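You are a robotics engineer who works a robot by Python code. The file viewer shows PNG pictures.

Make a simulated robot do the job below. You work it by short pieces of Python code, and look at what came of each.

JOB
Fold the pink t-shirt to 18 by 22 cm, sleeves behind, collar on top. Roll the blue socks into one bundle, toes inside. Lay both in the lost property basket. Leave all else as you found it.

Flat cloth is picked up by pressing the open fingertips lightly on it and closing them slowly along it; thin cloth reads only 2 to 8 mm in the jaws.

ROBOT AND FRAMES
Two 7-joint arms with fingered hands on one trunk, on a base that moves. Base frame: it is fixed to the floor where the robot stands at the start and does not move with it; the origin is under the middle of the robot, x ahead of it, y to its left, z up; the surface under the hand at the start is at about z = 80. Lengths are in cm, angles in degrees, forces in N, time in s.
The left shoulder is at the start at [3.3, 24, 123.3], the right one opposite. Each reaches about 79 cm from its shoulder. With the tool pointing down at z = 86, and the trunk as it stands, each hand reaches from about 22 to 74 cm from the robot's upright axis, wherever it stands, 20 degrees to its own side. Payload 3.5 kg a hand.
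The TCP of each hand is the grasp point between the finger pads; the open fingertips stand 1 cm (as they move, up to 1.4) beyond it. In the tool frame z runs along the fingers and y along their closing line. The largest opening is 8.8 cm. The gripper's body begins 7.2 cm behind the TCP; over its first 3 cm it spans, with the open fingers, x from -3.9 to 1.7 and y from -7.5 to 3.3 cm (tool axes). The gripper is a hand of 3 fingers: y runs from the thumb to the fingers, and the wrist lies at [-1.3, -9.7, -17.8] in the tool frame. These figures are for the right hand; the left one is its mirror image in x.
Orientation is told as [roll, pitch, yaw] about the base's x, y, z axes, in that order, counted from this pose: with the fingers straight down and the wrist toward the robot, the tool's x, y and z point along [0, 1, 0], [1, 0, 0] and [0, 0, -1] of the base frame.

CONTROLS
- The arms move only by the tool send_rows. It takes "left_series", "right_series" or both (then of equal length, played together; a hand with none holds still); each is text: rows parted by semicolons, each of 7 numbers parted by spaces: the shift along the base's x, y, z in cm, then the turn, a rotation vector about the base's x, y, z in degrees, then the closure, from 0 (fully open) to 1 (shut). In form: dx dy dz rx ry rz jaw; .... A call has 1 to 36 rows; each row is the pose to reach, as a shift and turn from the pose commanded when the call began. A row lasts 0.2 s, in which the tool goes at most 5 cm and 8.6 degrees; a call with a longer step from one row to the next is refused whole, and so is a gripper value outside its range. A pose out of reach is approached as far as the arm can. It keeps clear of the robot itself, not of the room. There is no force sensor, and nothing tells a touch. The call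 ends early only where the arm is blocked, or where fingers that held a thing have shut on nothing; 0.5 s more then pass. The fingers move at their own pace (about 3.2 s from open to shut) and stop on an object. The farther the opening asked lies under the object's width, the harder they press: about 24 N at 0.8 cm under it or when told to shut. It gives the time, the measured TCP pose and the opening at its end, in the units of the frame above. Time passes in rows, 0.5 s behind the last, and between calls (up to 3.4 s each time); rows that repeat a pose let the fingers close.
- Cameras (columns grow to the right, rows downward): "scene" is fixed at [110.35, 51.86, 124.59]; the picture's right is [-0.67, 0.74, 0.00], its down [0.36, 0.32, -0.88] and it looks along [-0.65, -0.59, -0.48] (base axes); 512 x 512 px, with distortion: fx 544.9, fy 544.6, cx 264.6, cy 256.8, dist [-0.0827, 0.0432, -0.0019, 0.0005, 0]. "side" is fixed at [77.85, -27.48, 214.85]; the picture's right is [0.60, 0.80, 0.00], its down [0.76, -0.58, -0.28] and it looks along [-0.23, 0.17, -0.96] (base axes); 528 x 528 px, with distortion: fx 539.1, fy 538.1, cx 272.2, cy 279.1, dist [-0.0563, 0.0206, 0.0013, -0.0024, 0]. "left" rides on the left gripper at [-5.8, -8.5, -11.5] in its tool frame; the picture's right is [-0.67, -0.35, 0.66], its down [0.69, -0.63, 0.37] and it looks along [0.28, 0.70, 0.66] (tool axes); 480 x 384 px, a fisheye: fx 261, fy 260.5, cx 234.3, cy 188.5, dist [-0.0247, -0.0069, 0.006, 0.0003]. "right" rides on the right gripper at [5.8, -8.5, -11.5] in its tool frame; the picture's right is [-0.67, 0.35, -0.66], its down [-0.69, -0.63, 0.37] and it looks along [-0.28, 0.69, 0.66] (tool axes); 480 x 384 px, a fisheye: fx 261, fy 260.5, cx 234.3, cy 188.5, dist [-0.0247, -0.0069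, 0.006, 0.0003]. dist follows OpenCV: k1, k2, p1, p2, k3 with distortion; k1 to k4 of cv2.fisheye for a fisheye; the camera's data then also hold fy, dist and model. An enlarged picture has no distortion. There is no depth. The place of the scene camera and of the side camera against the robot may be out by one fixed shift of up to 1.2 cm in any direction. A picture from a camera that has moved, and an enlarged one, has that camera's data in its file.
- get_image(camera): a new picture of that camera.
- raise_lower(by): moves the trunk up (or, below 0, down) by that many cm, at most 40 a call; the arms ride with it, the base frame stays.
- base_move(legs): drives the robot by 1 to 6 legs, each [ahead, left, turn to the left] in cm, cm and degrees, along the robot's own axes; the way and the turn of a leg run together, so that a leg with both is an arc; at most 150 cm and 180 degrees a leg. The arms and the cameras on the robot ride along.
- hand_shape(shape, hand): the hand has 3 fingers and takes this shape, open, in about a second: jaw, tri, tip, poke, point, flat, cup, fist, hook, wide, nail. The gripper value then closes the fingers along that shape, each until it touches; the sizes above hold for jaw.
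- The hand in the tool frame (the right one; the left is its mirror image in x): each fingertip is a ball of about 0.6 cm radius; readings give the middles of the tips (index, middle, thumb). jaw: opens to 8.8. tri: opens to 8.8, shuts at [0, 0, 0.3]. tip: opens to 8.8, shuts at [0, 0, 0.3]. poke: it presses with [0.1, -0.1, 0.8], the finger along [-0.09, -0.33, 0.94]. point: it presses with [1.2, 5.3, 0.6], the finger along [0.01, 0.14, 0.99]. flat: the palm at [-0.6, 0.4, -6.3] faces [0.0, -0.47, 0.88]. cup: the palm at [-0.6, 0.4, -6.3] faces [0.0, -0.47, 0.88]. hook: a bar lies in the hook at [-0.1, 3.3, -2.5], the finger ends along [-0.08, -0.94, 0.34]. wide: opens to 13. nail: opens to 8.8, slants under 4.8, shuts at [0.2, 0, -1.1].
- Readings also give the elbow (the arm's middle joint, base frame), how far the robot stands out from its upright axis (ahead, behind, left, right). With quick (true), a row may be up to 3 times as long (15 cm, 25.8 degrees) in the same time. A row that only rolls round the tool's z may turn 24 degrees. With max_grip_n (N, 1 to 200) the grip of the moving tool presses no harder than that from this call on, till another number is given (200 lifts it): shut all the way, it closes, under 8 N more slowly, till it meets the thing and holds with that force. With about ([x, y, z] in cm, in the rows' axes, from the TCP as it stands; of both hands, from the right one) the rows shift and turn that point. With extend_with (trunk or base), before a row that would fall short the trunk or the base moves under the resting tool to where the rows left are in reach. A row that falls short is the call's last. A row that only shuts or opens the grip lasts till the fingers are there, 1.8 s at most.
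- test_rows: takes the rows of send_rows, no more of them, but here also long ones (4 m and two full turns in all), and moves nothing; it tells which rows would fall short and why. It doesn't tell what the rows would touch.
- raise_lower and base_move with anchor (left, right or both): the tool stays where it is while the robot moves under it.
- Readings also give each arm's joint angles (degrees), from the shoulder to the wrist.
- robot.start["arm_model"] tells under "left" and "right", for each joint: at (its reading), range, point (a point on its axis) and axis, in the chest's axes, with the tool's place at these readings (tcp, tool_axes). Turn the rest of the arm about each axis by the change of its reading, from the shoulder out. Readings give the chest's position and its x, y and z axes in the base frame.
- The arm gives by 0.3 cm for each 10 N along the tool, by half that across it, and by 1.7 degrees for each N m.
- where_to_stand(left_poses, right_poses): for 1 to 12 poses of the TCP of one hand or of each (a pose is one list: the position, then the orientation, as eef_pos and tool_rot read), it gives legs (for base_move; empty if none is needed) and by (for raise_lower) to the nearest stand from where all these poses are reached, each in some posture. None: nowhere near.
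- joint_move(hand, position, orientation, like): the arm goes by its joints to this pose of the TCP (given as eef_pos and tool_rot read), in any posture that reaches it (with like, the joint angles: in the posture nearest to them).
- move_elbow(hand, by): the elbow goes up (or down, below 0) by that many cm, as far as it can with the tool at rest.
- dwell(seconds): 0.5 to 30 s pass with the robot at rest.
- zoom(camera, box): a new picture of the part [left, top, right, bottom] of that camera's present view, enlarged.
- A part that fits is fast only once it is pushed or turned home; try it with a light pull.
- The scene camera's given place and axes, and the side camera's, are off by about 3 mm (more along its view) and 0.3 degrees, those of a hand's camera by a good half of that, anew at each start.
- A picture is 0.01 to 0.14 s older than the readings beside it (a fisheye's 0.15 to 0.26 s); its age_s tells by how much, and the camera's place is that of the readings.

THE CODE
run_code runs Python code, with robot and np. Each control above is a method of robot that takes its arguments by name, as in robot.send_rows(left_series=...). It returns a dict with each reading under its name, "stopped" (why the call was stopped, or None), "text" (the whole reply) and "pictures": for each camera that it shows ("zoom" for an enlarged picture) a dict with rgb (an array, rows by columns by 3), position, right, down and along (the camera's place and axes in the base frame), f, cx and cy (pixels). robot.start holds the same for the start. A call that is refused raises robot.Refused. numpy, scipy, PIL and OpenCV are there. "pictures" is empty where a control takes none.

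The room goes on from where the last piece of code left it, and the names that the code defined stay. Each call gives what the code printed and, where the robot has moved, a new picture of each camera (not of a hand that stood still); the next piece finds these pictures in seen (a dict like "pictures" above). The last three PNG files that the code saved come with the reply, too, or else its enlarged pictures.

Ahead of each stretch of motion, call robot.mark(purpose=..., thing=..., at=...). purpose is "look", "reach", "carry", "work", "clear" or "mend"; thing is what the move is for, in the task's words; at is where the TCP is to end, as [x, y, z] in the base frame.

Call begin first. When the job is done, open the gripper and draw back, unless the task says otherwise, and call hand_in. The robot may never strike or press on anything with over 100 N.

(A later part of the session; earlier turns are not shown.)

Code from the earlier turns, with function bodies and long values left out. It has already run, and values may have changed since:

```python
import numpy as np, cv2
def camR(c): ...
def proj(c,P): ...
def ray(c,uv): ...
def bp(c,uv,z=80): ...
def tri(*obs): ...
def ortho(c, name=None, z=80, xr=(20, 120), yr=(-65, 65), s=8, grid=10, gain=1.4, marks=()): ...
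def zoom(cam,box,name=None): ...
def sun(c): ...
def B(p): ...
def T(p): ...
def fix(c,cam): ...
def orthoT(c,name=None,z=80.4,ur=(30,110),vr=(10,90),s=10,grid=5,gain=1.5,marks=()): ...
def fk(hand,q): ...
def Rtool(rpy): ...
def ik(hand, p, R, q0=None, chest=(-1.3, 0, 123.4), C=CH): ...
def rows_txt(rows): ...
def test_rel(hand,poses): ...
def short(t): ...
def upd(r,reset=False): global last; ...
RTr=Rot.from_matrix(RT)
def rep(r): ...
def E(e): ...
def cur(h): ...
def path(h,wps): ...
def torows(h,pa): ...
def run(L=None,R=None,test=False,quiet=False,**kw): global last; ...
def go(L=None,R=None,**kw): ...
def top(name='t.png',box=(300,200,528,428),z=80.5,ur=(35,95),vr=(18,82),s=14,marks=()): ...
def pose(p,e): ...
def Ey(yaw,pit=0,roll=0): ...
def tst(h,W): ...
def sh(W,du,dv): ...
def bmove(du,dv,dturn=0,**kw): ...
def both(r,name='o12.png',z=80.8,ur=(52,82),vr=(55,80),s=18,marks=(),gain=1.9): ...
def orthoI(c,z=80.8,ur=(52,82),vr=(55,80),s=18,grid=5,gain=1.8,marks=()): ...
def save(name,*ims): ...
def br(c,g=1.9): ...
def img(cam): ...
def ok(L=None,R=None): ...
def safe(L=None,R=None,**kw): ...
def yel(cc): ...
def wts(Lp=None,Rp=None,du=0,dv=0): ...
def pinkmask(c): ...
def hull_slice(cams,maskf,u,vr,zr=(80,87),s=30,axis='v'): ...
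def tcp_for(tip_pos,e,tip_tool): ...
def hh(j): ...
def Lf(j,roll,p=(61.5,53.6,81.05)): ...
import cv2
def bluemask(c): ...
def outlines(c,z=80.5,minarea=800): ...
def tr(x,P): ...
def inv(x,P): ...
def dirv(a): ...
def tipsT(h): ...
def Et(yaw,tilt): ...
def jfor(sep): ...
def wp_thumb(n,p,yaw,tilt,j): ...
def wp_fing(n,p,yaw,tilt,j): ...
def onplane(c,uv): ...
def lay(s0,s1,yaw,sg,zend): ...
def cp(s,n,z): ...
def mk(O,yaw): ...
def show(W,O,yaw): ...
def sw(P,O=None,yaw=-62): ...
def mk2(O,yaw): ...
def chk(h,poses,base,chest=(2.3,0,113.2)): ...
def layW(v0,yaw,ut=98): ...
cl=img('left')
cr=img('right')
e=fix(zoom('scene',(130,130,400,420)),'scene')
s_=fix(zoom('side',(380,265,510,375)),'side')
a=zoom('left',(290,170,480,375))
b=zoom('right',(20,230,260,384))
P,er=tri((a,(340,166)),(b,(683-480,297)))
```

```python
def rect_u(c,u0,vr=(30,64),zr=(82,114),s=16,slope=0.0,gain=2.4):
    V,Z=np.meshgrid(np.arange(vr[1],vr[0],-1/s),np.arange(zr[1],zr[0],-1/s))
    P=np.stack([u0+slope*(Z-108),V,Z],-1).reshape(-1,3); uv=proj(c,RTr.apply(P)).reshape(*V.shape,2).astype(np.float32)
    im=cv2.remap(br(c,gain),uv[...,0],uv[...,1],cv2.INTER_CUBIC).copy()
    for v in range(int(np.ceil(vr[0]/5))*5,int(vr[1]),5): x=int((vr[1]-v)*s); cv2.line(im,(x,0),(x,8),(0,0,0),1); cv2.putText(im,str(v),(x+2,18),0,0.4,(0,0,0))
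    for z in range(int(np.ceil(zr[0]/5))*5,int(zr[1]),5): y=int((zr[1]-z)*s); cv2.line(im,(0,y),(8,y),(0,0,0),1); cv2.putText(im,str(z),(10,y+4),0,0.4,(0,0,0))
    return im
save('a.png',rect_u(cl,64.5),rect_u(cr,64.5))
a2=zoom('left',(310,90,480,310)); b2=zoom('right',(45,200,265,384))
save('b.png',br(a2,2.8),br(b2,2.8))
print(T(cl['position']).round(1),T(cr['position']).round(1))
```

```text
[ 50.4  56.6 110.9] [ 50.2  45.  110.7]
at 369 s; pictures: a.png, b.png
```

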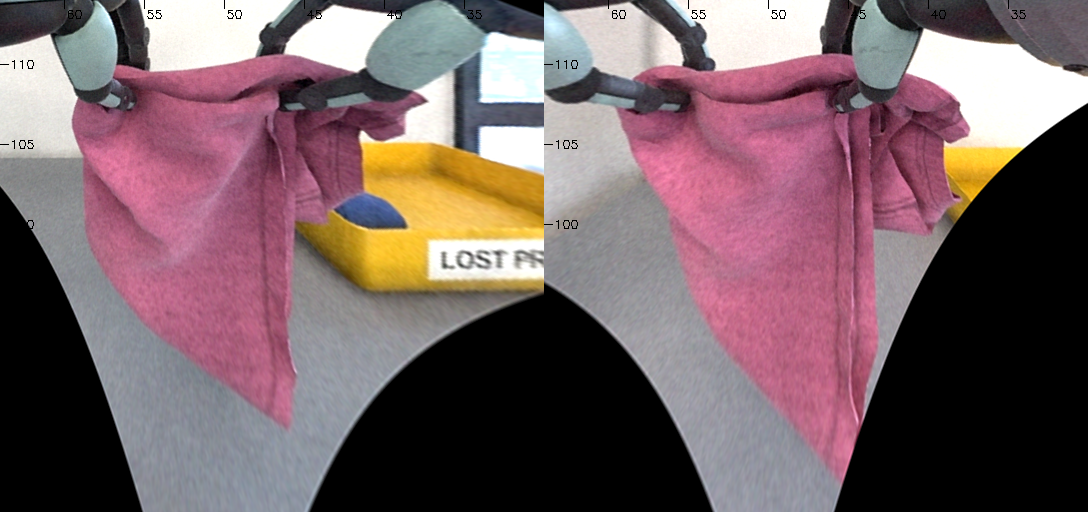

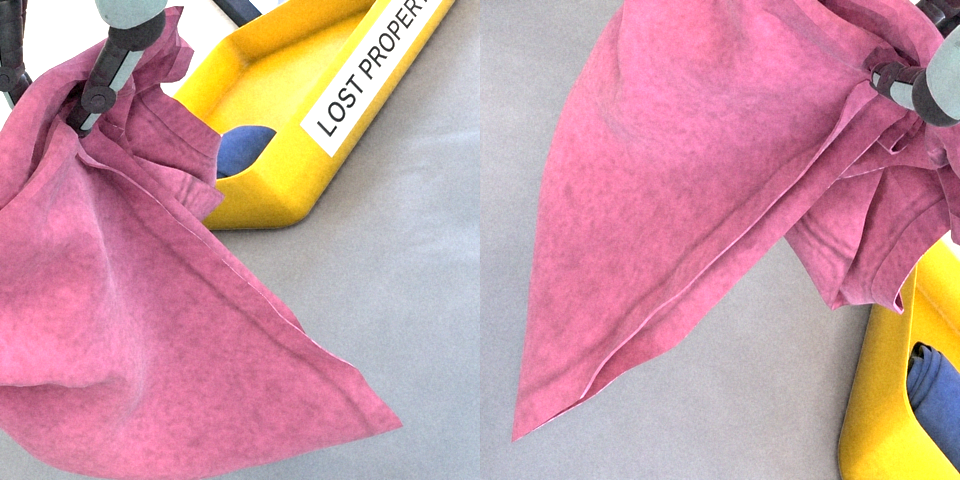

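```python
robot.mark(purpose='carry',thing='pink t-shirt',at=B([86.8,0,82.6]).round(1).tolist())
r=bmove(10.4,-56.5)
def two(Ws):
    WL=[(n,(u,v+10.7,z),Et(-24,t),None) for n,u,v,z,t in Ws]; WR=[(n,(u,v,z),Et(24,t),None) for n,u,v,z,t in Ws]; return WL,WR
Ws=[(3,79,-13,112.5,40),(3,87,-14.5,111,38),(3,91,-14.8,104.5,38),(3,95,-12.5,100.3,40),(3,98.5,-10.5,96.5,42),(4,91.5,-10.5,92.5,30),(4,87.5,-11,85.5,14),(2,87,-11.5,82.8,6)]
go(*two(Ws),test=True)
```

```text
t 372.7 stopped None
  left [ 76.12  -1.03 107.97] [  0.  -41.8 -25. ] open 1.2 elbow [ 46.  31. 126.] q [ 115.   65. -106.  116.   17.  -48.  127.] tips [[-0.5, 1.07, 0.31], [0.93, 1.09, 0.22], [-0.23, -0.42, 0.05]]
  right [ 76.09 -11.78 107.95] [  0.  -42.1  23. ] open 1.07 elbow [ 50. -48. 118.] q [ 95.  56. -78. 114.  31. -64. 108.] tips [[0.58, 1.22, 0.31], [-1.04, 1.19, 0.28], [0.21, -0.48, 0.1]]
  base [15.8 -8.8] 0.5 chest [ 17.9  -9.  113.2] [-20.9, 24.5]
left rows 25 max step 3.24 4.0
right rows 25 max step 3.24 4.0
right hand would fall short: row 14, 15, 16 (row 14: the arm is stretched; short by 0.4 cm and 0.0 degrees; another posture of the arm reaches the last pose; with extend_with the robot looks for a place from which the rows are in reach)
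at 373 s; pictures: scene, right, left, side
```

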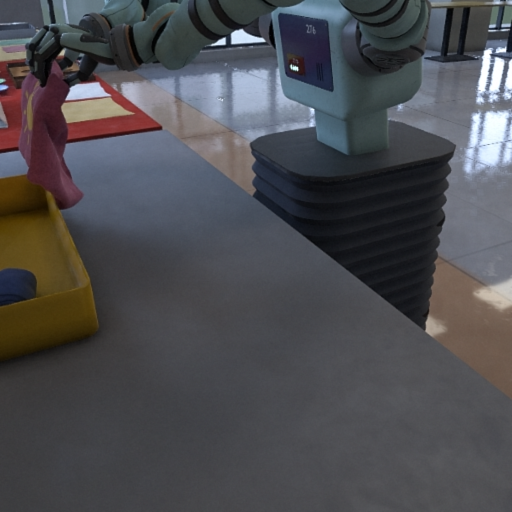

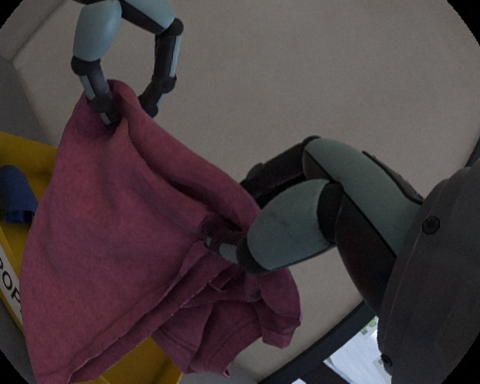

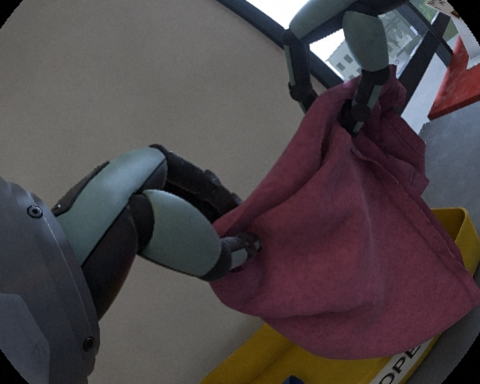

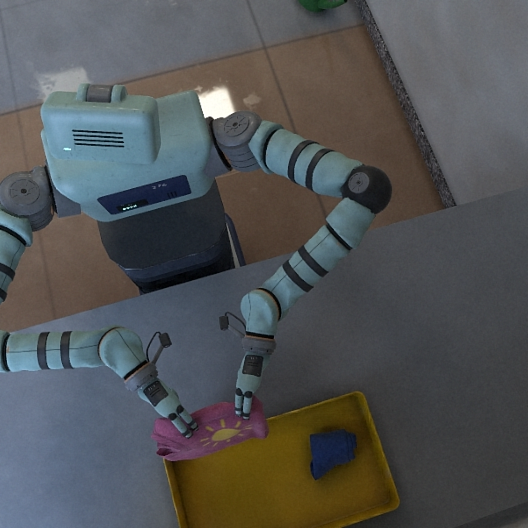

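```python
s_=fix(zoom('side',(90,200,260,320)),'side'); e=fix(zoom('scene',(230,100,470,340)),'scene')
save('a.png',br(s_,2.0),br(e,1.8))
orthoT(s_,'t.png',z=80,ur=(20,45),vr=(-32,14),s=18,gain=2.2)
```

```text
at 374 s; pictures: a.png, t.png
```

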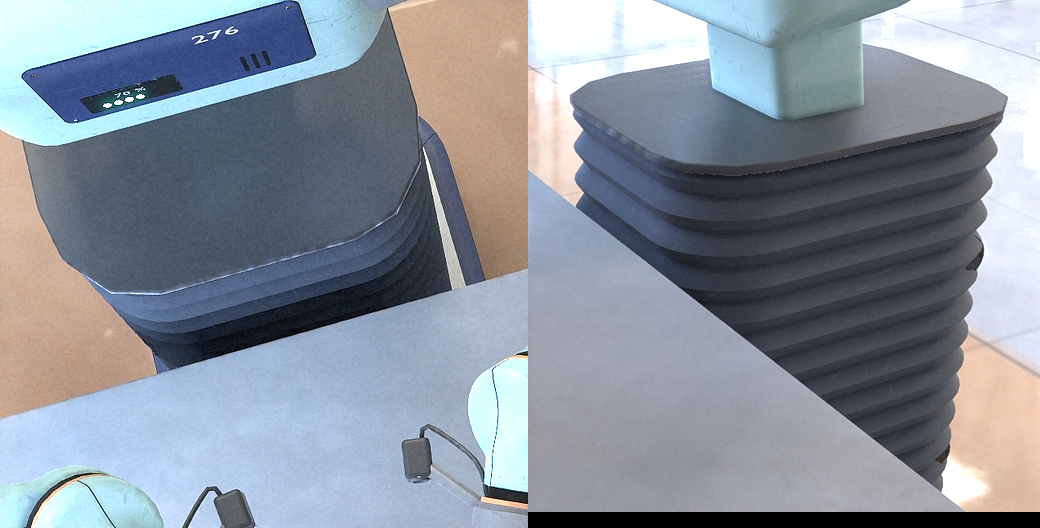

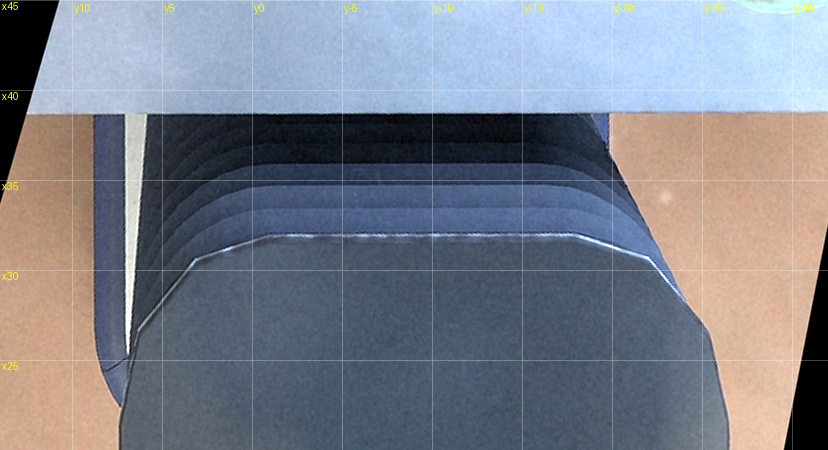

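```python
for uu,tt in [(98,45),(97.8,42),(98.3,48)]:
    Ws=[(3,79,-13,112.5,40),(3,87,-14.5,111,38),(3,90,-14.8,104.5,40),(3,94.3,-12.8,100.3,42),(3,uu,-11,96.5,tt),(4,91.5,-10.8,92.5,30),(4,87.5,-11,85.5,14),(2,87,-11.5,82.8,6)]
    go(*two(Ws),test=True)
```

```text
left rows 25 max step 3.31 4.0
right rows 25 max step 3.31 4.0
right hand would fall short: row 15 (row 15: the arm is stretched; short by 0.6 cm and 0.0 degrees; another posture of the arm reaches the last pose; with extend_with the robot looks for a place from which the rows are in reach)
left rows 25 max step 3.31 4.0
right rows 25 max step 3.31 4.0
right hand would fall short: row 15 (row 15: the arm is stretched; short by 0.6 cm and 0.0 degrees; another posture of the arm reaches the last pose; with extend_with the robot looks for a place from which the rows are in reach)
left rows 25 max step 3.31 4.5
right rows 25 max step 3.31 4.5
right hand would fall short: row 15, 24 (row 15: the arm is stretched; short by 0.9 cm and 1.0 degrees; another posture of the arm reaches the last pose; with extend_with the robot looks for a place from which the rows are in reach)
at 374 s; pictures: scene, side
```

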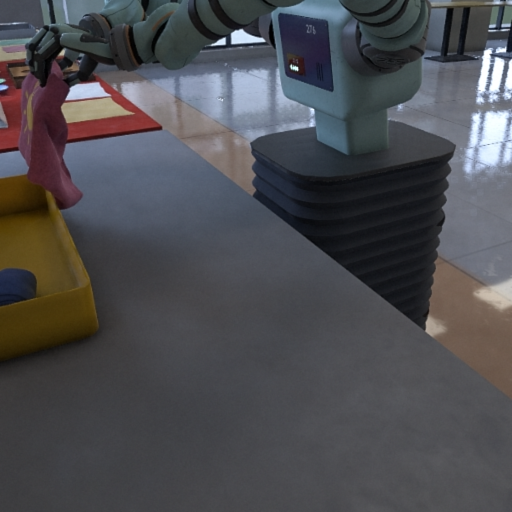

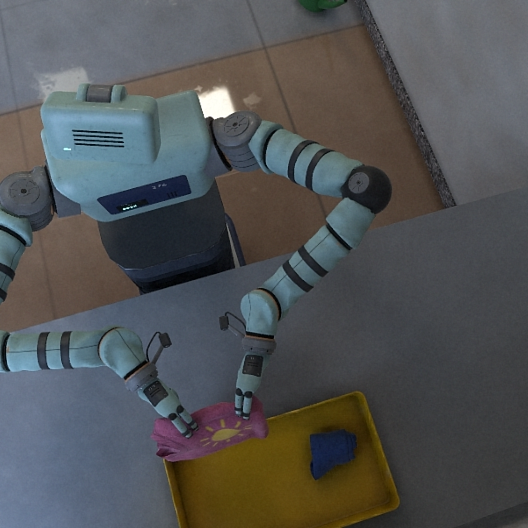

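```python
def two(Ws,yl=-24,yr=22):
    WL=[(n,(u,v+10.7,z),Et(yl,t),None) for n,u,v,z,t in Ws]; WR=[(n,(u,v,z),Et(yr,t),None) for n,u,v,z,t in Ws]; return WL,WR
Ws=[(3,78.5,-13,112.5,40),(3,86,-14.5,111,38),(3,89,-14.8,104.5,38),(3,93.4,-12.8,100.3,40),(3,97,-11,97,41)]
robot.mark(purpose='mend',thing='pink t-shirt',at=B([97,-0.3,97]).round(1).tolist())
r=safe(*two(Ws))
cl=img('left'); cr=img('right'); s_=fix(zoom('side',(160,410,310,528)),'side')
save('a.png',br(cl,2.2),br(cr,2.2),br(s_,1.6))
```

```text
t 377.6 stopped None
  left [96.91 -0.28 96.92] [ -0.3 -41.  -23.9] open 1.2 elbow [ 53.  19. 110.] q [ 89.  30. -83.  40. -13.  -3. 111.] tips [[-0.5, 1.07, 0.31], [0.93, 1.09, 0.22], [-0.23, -0.42, 0.05]]
  right [ 97.21 -10.82  96.97] [ -0.1 -41.1  22.2] open 1.07 elbow [ 54. -30. 110.] q [ 90.  19. -78.  30.  15.  -8.  80.] tips [[0.58, 1.22, 0.31], [-1.04, 1.19, 0.28], [0.21, -0.48, 0.1]]
  base [15.8 -8.8] 0.5 chest [ 18.   -8.9 113.2] [-20.9, 24.5]
at 378 s; pictures: scene, right, left, side, a.png
```

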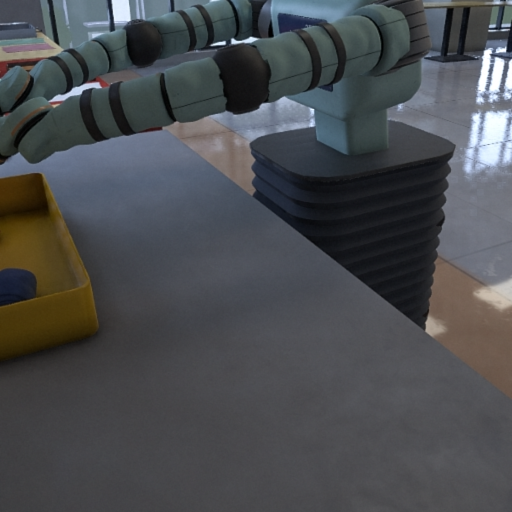

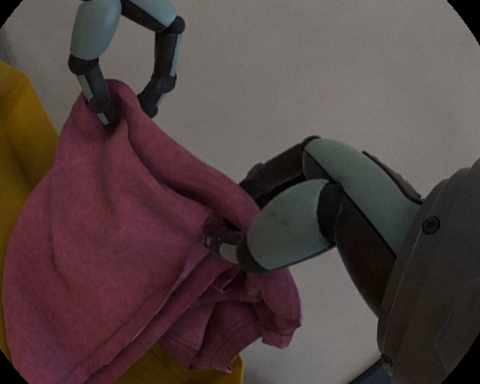

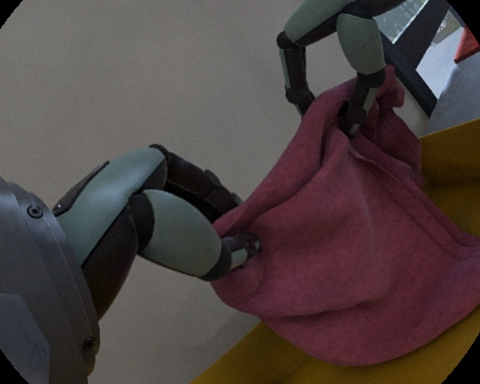

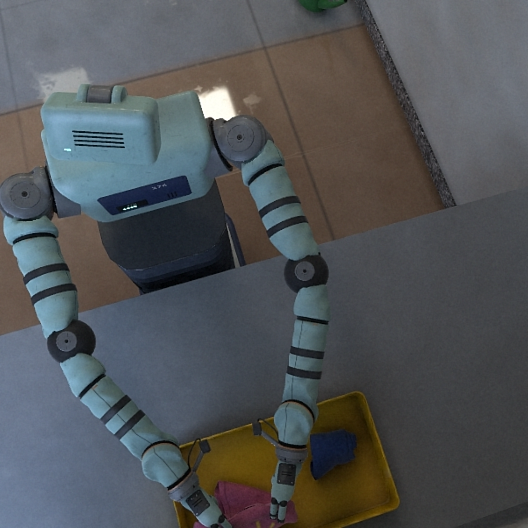

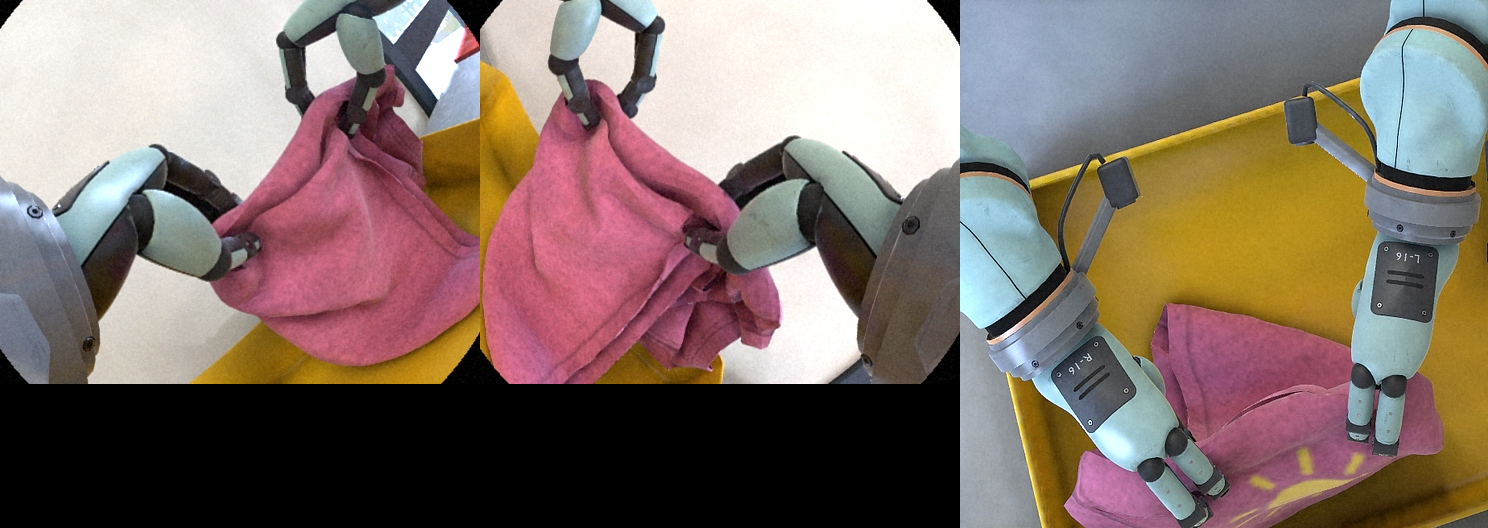

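```python
print('tip',T(bp(s_,(208,303),80.9)).round(1),'edge',T(bp(s_,(390,348),81.2)).round(1),'hem',T(bp(s_,(193,350),81)).round(1),T(bp(s_,(228,428),83)).round(1))
orthoT(s_,'t.png',z=81,ur=(78,106),vr=(-24,8),s=20,gain=1.7)
orthoT(cl,'l.png',z=81,ur=(78,106),vr=(-24,8),s=20,gain=2.2)
orthoT(cr,'r.png',z=81,ur=(78,106),vr=(-24,8),s=20,gain=2.2)
```

```text
tip [ 88.4 -11.8  80.9] edge [94.6 -0.9 81.2] hem [ 91.  -13.6  81. ] [ 96.1 -12.3  83. ]
at 378 s; pictures: t.png, l.png, r.png
```

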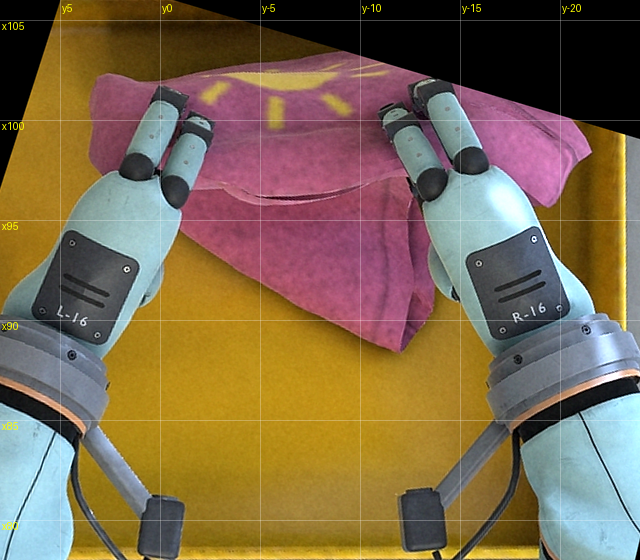

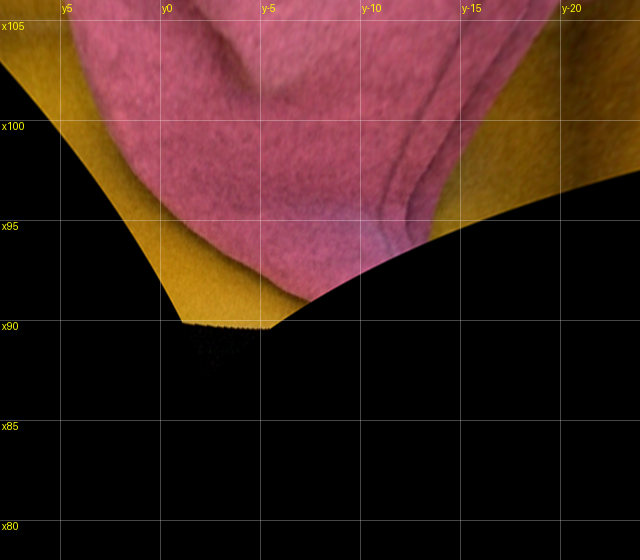

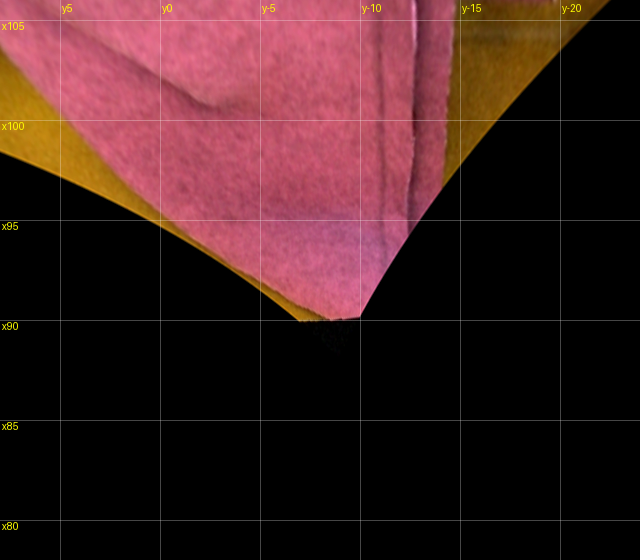

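```python
Ws=[(2,95.4,-11,95.0,40),(3,91.3,-11.2,91.3,31),(3,87.7,-11.4,86.6,17),(2,86.6,-11.5,83.6,8)]
robot.mark(purpose='carry',thing='pink t-shirt',at=B([86.6,-0.8,83.6]).round(1).tolist())
r=safe(*two(Ws))
cl=img('left'); cr=img('right'); s_=fix(zoom('side',(160,400,320,528)),'side')
save('a.png',br(cl,2.2),br(cr,2.2)); orthoT(s_,'t.png',z=82,ur=(76,106),vr=(-24,10),s=22,gain=1.7)
```

```text
t 381.6 stopped None
  left [86.51 -0.74 83.61] [ -0.1  -7.9 -24.3] open 0.99 elbow [ 54.  13. 117.] q [ 109.   21. -146.   55.   14.    4.  138.] tips [[-0.54, 0.99, 0.35], [0.89, 0.98, 0.24], [-0.19, -0.46, 0.16]]
  right [ 86.5  -11.44  83.58] [-0.2 -7.8 22.3] open 1.04 elbow [ 54. -33. 112.] q [  95.   24. -103.   50.   83.  -30.   52.] tips [[0.57, 1.08, 0.34], [-0.94, 1.05, 0.26], [0.14, -0.56, 0.15]]
  base [15.8 -8.8] 0.5 chest [ 18.   -8.9 113.2] [-20.9, 24.5]
at 382 s; pictures: scene, right, left, side, a.png, t.png
```

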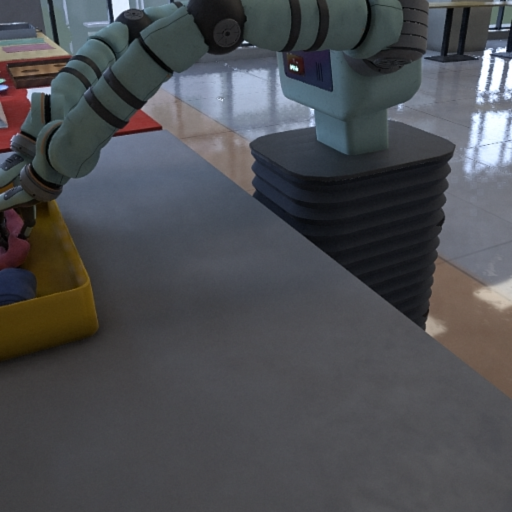

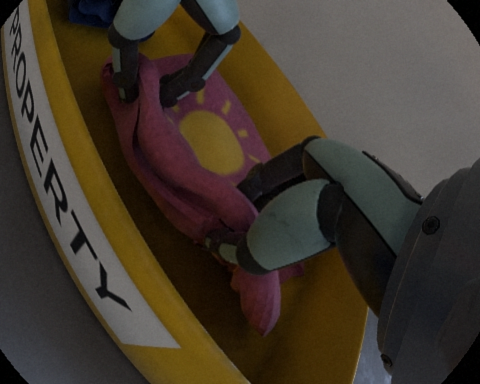

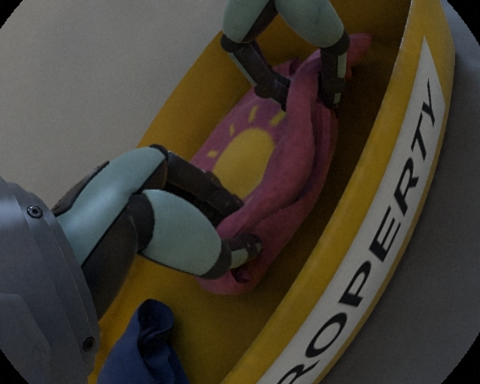

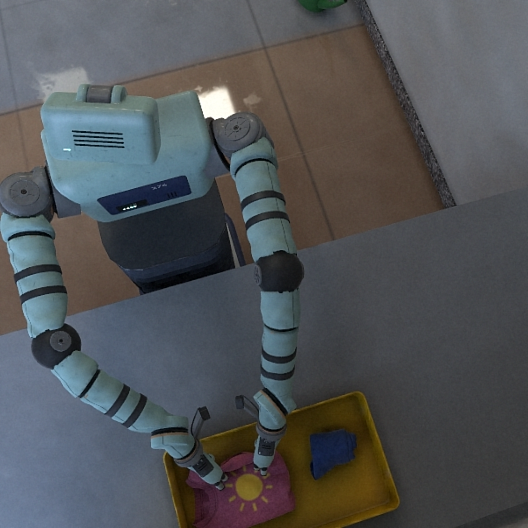

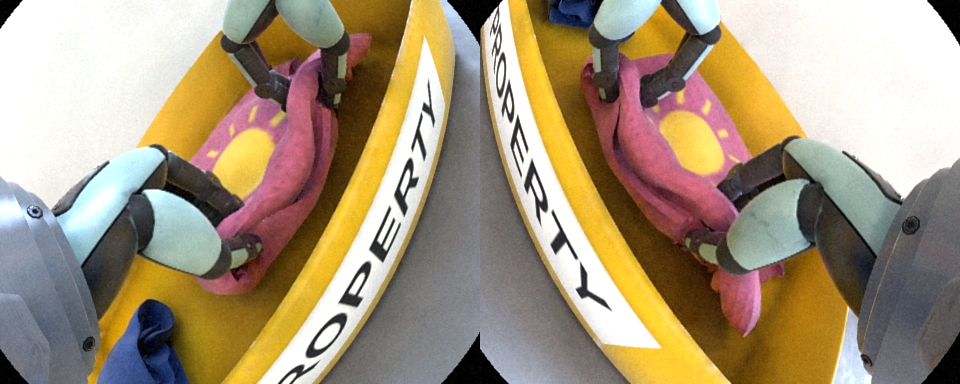

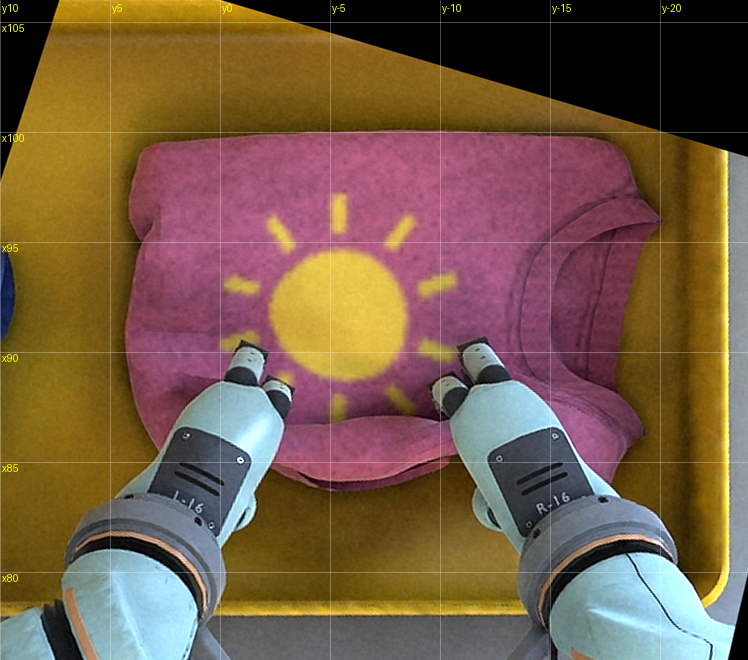

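```python
robot.mark(purpose='work',thing='pink t-shirt',at=B([88.0,-3.8,83.2]).round(1).tolist())
r=safe([(5,(88.0,-3.9,83.2),Et(-26,14),None)],[(5,(87.4,-14.6,83.2),Et(19,12),None)])
cl=img('left'); cr=img('right'); s_=fix(zoom('side',(160,400,320,528)),'side')
save('a.png',br(cl,2.2),br(cr,2.2)); orthoT(s_,'t.png',z=82,ur=(76,106),vr=(-24,10),s=22,gain=1.7)
```

```text
t 384.4 stopped None
  left [87.92 -3.84 83.21] [  0.2 -13.9 -26. ] open 0.88 elbow [ 54.  12. 115.] q [ 104.   20. -138.   50.   13.   -1.  135.] tips [[-0.54, 0.99, 0.35], [0.89, 0.98, 0.24], [-0.19, -0.46, 0.16]]
  right [ 87.31 -14.57  83.26] [ -0.1 -12.   18.9] open 1.04 elbow [ 54. -35. 112.] q [  94.   29. -106.   55.   66.  -26.   70.] tips [[0.56, 1.1, 0.32], [-0.94, 1.05, 0.26], [0.14, -0.56, 0.15]]
  base [15.8 -8.8] 0.5 chest [ 18.   -9.  113.1] [-20.9, 24.5]
at 385 s; pictures: scene, right, left, side, a.png, t.png
```

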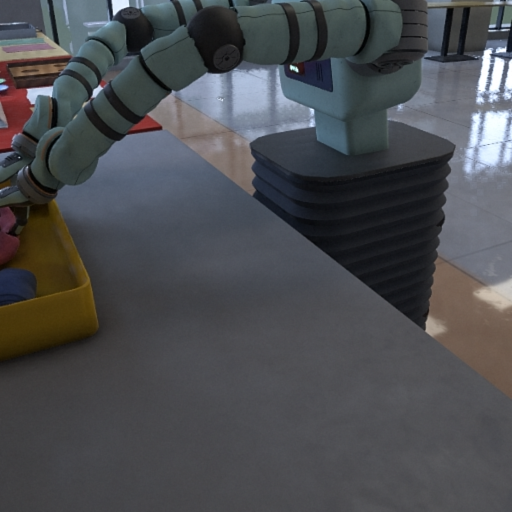

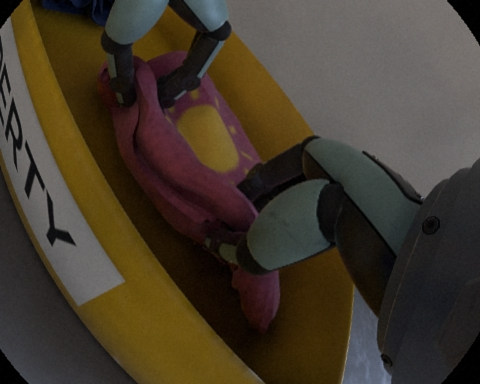

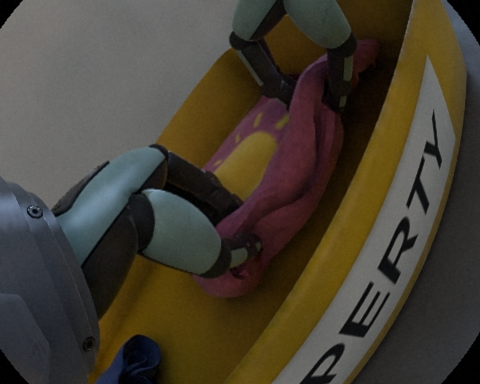

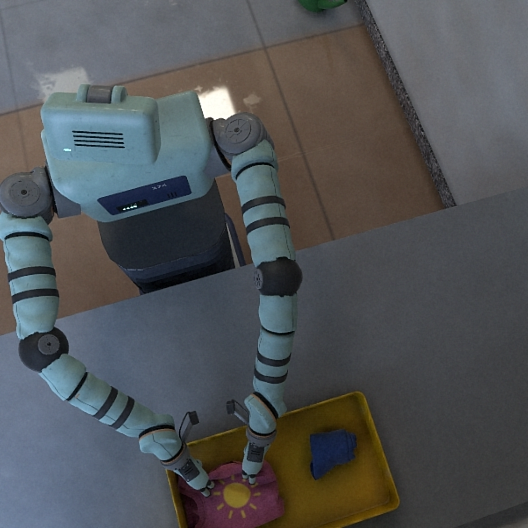

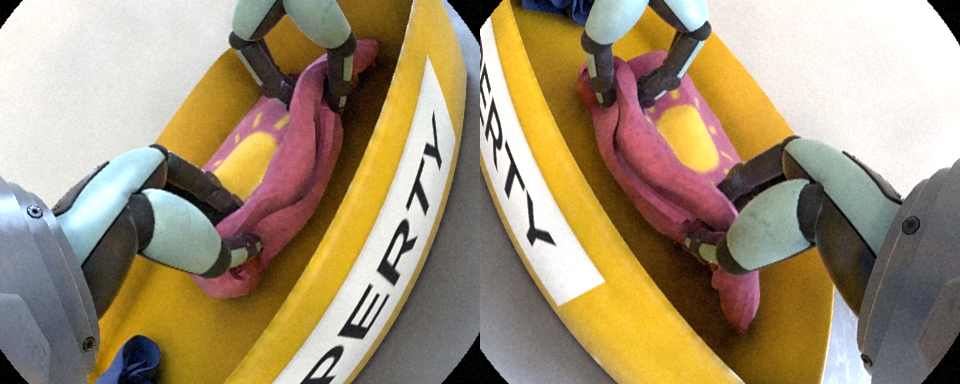

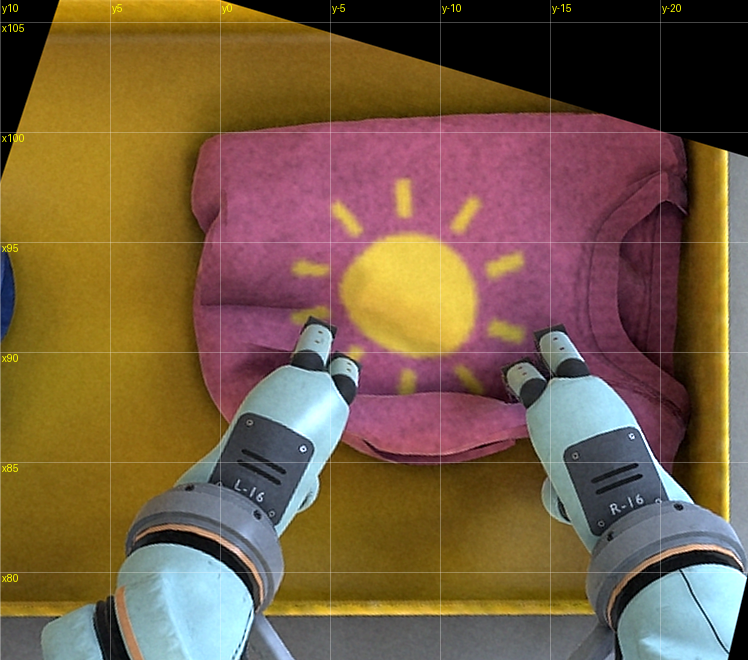

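```python
tcL=mk((88.0,-3.9),-26)[2]; tcR=mk((87.4,-14.6),19)[2]
WL=[tcL(3,-1.3,83.3,8,0.7),tcL(6,-1.5,84.0,8,0.15),tcL(5,-2.0,93,10,0.15)]
WR=[tcR(3,-1.1,83.3,7,0.7),tcR(6,-1.1,84.0,7,0.15),tcR(5,-1.6,93,10,0.15)]
robot.mark(purpose='clear',thing='pink t-shirt',at=B(WL[-1][1]).round(1).tolist())
r=safe(WL,WR)
cl=img('left'); cr=img('right'); s_=fix(zoom('side',(160,400,320,528)),'side')
save('a.png',br(cl,2.2),br(cr,2.2)); orthoT(s_,'t.png',z=82,ur=(76,106),vr=(-24,10),s=22,gain=1.7)
```

```text
t 389.4 stopped None
  left [86.16 -3.02 93.01] [  0.  -10.2 -26. ] open 7.36 elbow [ 52.  12. 125.] q [ 122.   24. -147.   64.    9.    6.  146.] tips [[-0.55, 4.27, 0.25], [0.85, 4.31, 0.33], [0.07, -4.41, 0.23]]
  right [ 85.81 -15.09  93.01] [-0.2 -9.7 19. ] open 7.44 elbow [ 53. -37. 119.] q [ 106.   38. -107.   68.   81.  -35.   65.] tips [[0.51, 4.27, 0.3], [-1.0, 4.34, 0.26], [0.01, -4.41, 0.36]]
  base [15.8 -8.8] 0.5 chest [ 18.   -9.  113.2] [-20.9, 24.5]
at 389 s; pictures: scene, right, left, side, a.png, t.png
```

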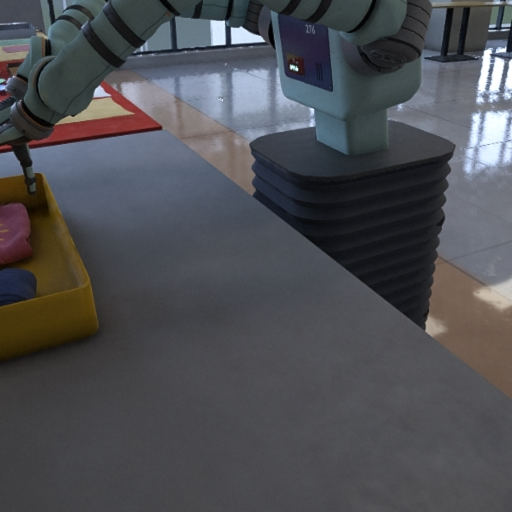

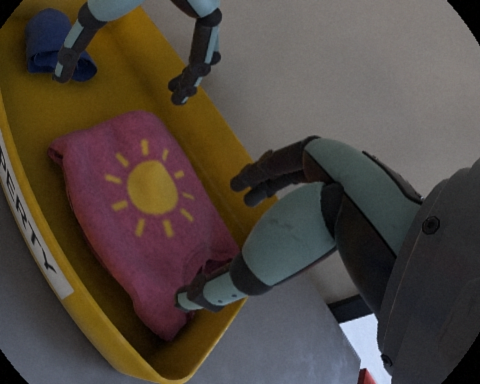

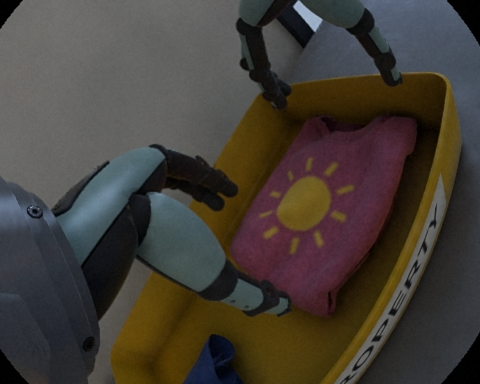

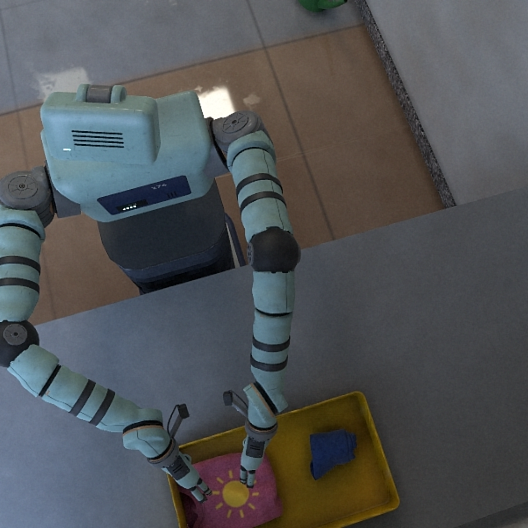

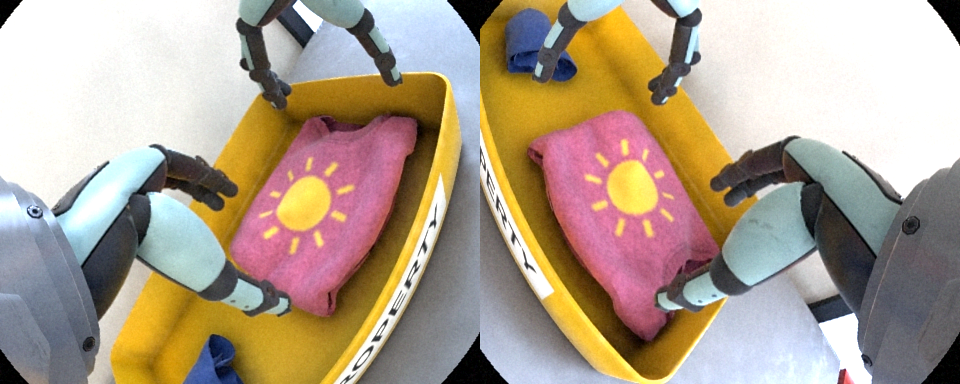

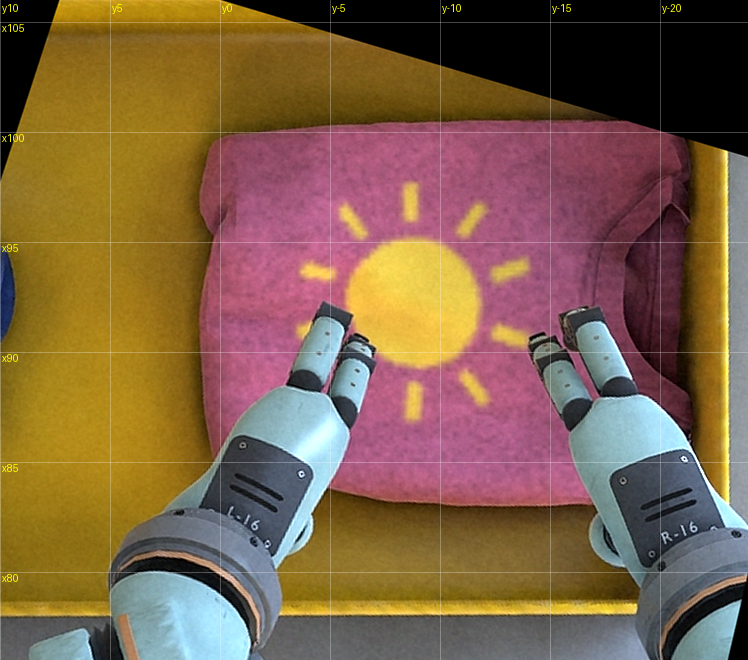

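```python
a=zoom('left',(220,90,440,330)); b=zoom('right',(35,95,255,350)); d=zoom('right',(10,0,120,100)); e=zoom('scene',(0,190,70,320))
save('a.png',br(a,2.3),br(b,2.3)); save('b.png',br(d,2.8),br(e,2.0))
```

```text
at 389 s; pictures: a.png, b.png
```

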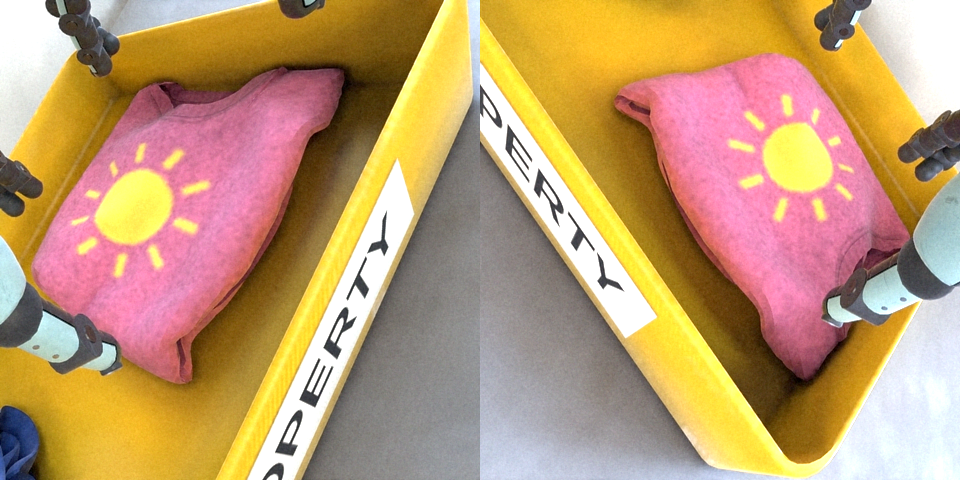

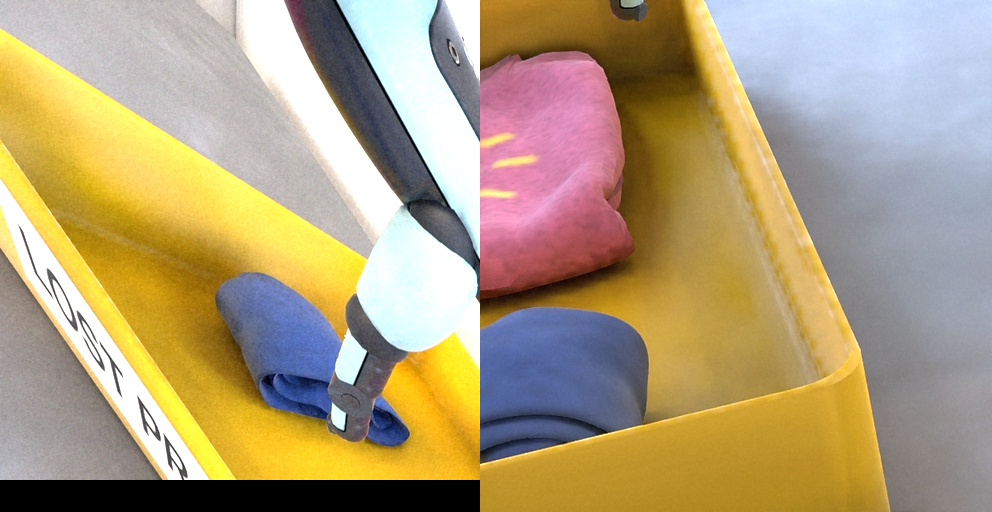

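```python
s2=fix(zoom('side',(290,410,380,500)),'side'); orthoT(s2,'t.png',z=83,ur=(80,100),vr=(5,26),s=28,gain=1.8)
o=outlines(s2,83,2000)[0]; rc=cv2.minAreaRect(o.astype(np.float32)); from scipy.spatial.distance import pdist
print('socks rect',np.round(rc[1],1),'max chord',pdist(o).max().round(1))
def suncen(c):
    r=c['rgb'].astype(float); m=((r[...,1]>0.62*r[...,0])&(r[...,2]<0.5*r[...,0])&(r[...,0]>50)).astype(np.uint8)
    m=cv2.morphologyEx(m,cv2.MORPH_OPEN,np.ones((9,9),np.uint8)); n,l,st,ce=cv2.connectedComponentsWithStats(m)
    return [(ce[i].round(),st[i,4]) for i in range(1,n) if 800<st[i,4]<12000]
print(suncen(a),suncen(b))
P,er=tri((a,(134,207)),(b,(797-480,158))); print('sun',T(P).round(1),er)
P,er=tri((a,(190,382)),(b,(616-480,104))); print('near fold corner',T(P).round(1),er)
P,er=tri((a,(344,70)),(b,(806-480,380))); print('near shoulder',T(P).round(1),er)
```

```text
socks rect [11.7 10.1] max chord 13.9
[(array([ 58., 152.]), np.int32(11000)), (array([135., 208.]), np.int32(4198))] [(array([317., 158.]), np.int32(3648))]
sun [92.3 -8.5 83.1] [0.1, 0.1]
near fold corner [84.3 -0.4 81. ] [0.07, 0.07]
near shoulder [ 84.2 -21.3  81.6] [0.11, 0.11]
at 389 s; pictures: t.png
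```

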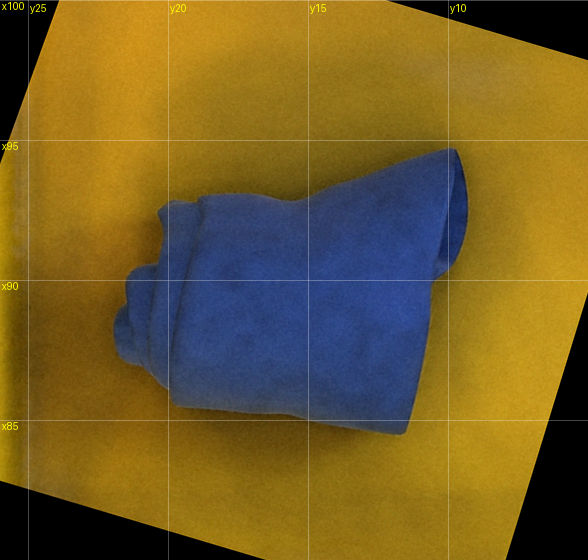

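```python
robot.mark(purpose='clear',thing='lost property basket',at=B([64,10,101]).round(1).tolist())
r=safe([(9,(64,10,101),Et(-15,10),0.0)],[(9,(64,-27,101),Et(15,10),0.0)])
c=fix(zoom('side',(150,370,420,528)),'side'); orthoT(c,'t.png',z=88,ur=(72,110),vr=(-28,32),s=14)
s_=fix(zoom('side',(175,430,295,528)),'side'); orthoT(s_,'u.png',z=82,ur=(78,106),vr=(-24,6),s=24,gain=1.7)
m=pinkmask(s_); rr=s_['rgb'].astype(float); m=((rr[...,2]>0.45*rr[...,0])&(rr[...,0]>1.25*rr[...,1])).astype(np.uint8)
cs,_=cv2.findContours(cv2.morphologyEx(m,cv2.MORPH_OPEN,np.ones((3,3),np.uint8)),cv2.RETR_EXTERNAL,cv2.CHAIN_APPROX_NONE); k=max(cs,key=cv2.contourArea)
o=np.array([T(bp(s_,p[0],82))[:2] for p in k[::2]],np.float32); rc=cv2.minAreaRect(o); print(np.round(rc[1],1),'fill',round(cv2.contourArea(o)/(rc[1][0]*rc[1][1]),2))
```

```text
left hand would fall short: row 2 (row 2: joint 3, 7 at its end (1 is at the shoulder); short by 2.1 cm and 2.0 degrees; another posture of the arm reaches the last pose; with extend_with the robot looks for a place from which the rows are in reach)
NOT RUN
[17.5 22.3] fill 0.66
at 389 s; pictures: scene, side, t.png, u.png
```

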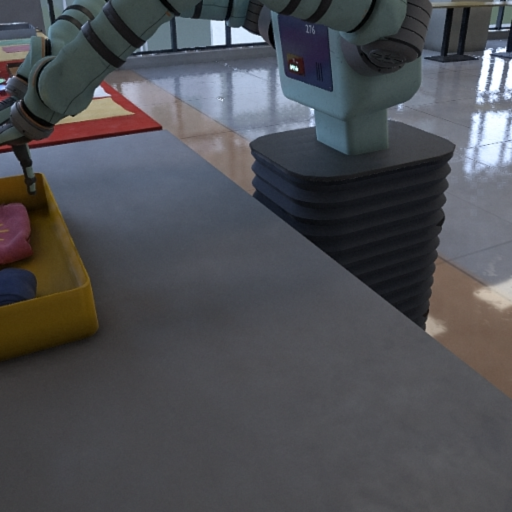

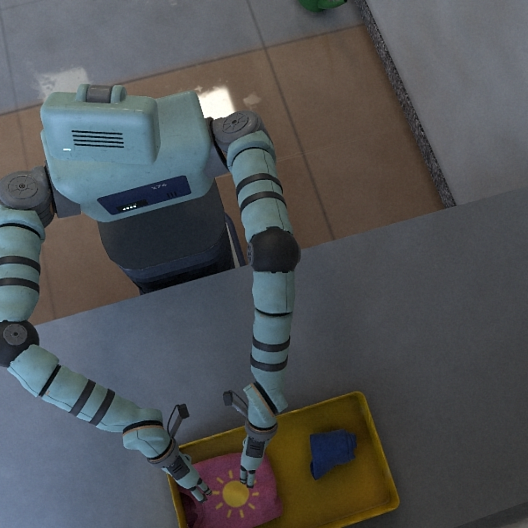

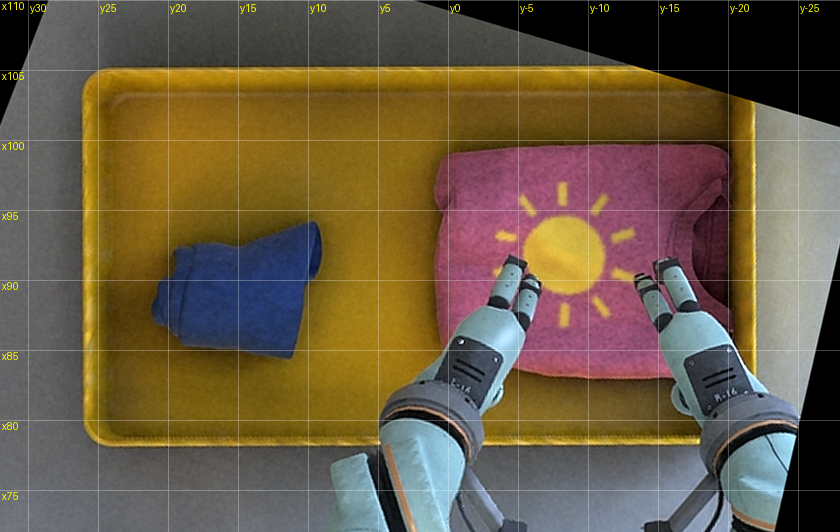

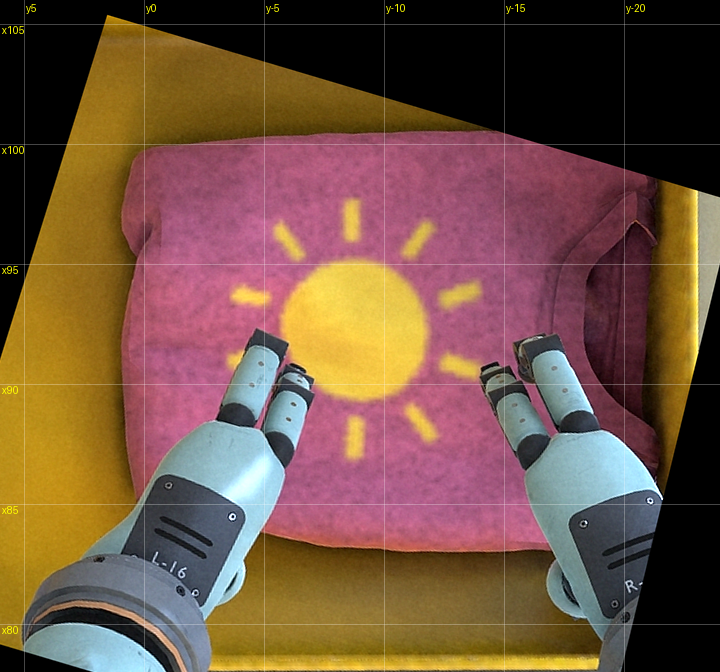

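```python
for nm,WL in [('a',[(8,(66,2,97),None,0.0)]),('b',[(8,(66,6,98),Et(-35,5),0.0)]),('c',[(8,(66,-2,96),Et(-30,0),0.0)]),('d',[(8,(66,8,98),Et(-40,10),0.0)])]:
    print(nm,ok(WL,[(8,(66,-24,98),Et(19,10),0.0)]))
```

```text
a True
b True
left hand would fall short: row 3, 4 (row 3: joint 3, 7 at its end (1 is at the shoulder); short by 1.1 cm and 1.0 degrees; another posture of the arm reaches the last pose; with extend_with the robot looks for a place from which the rows are in reach)
c False
d True
at 389 s; pictures: scene, side
```

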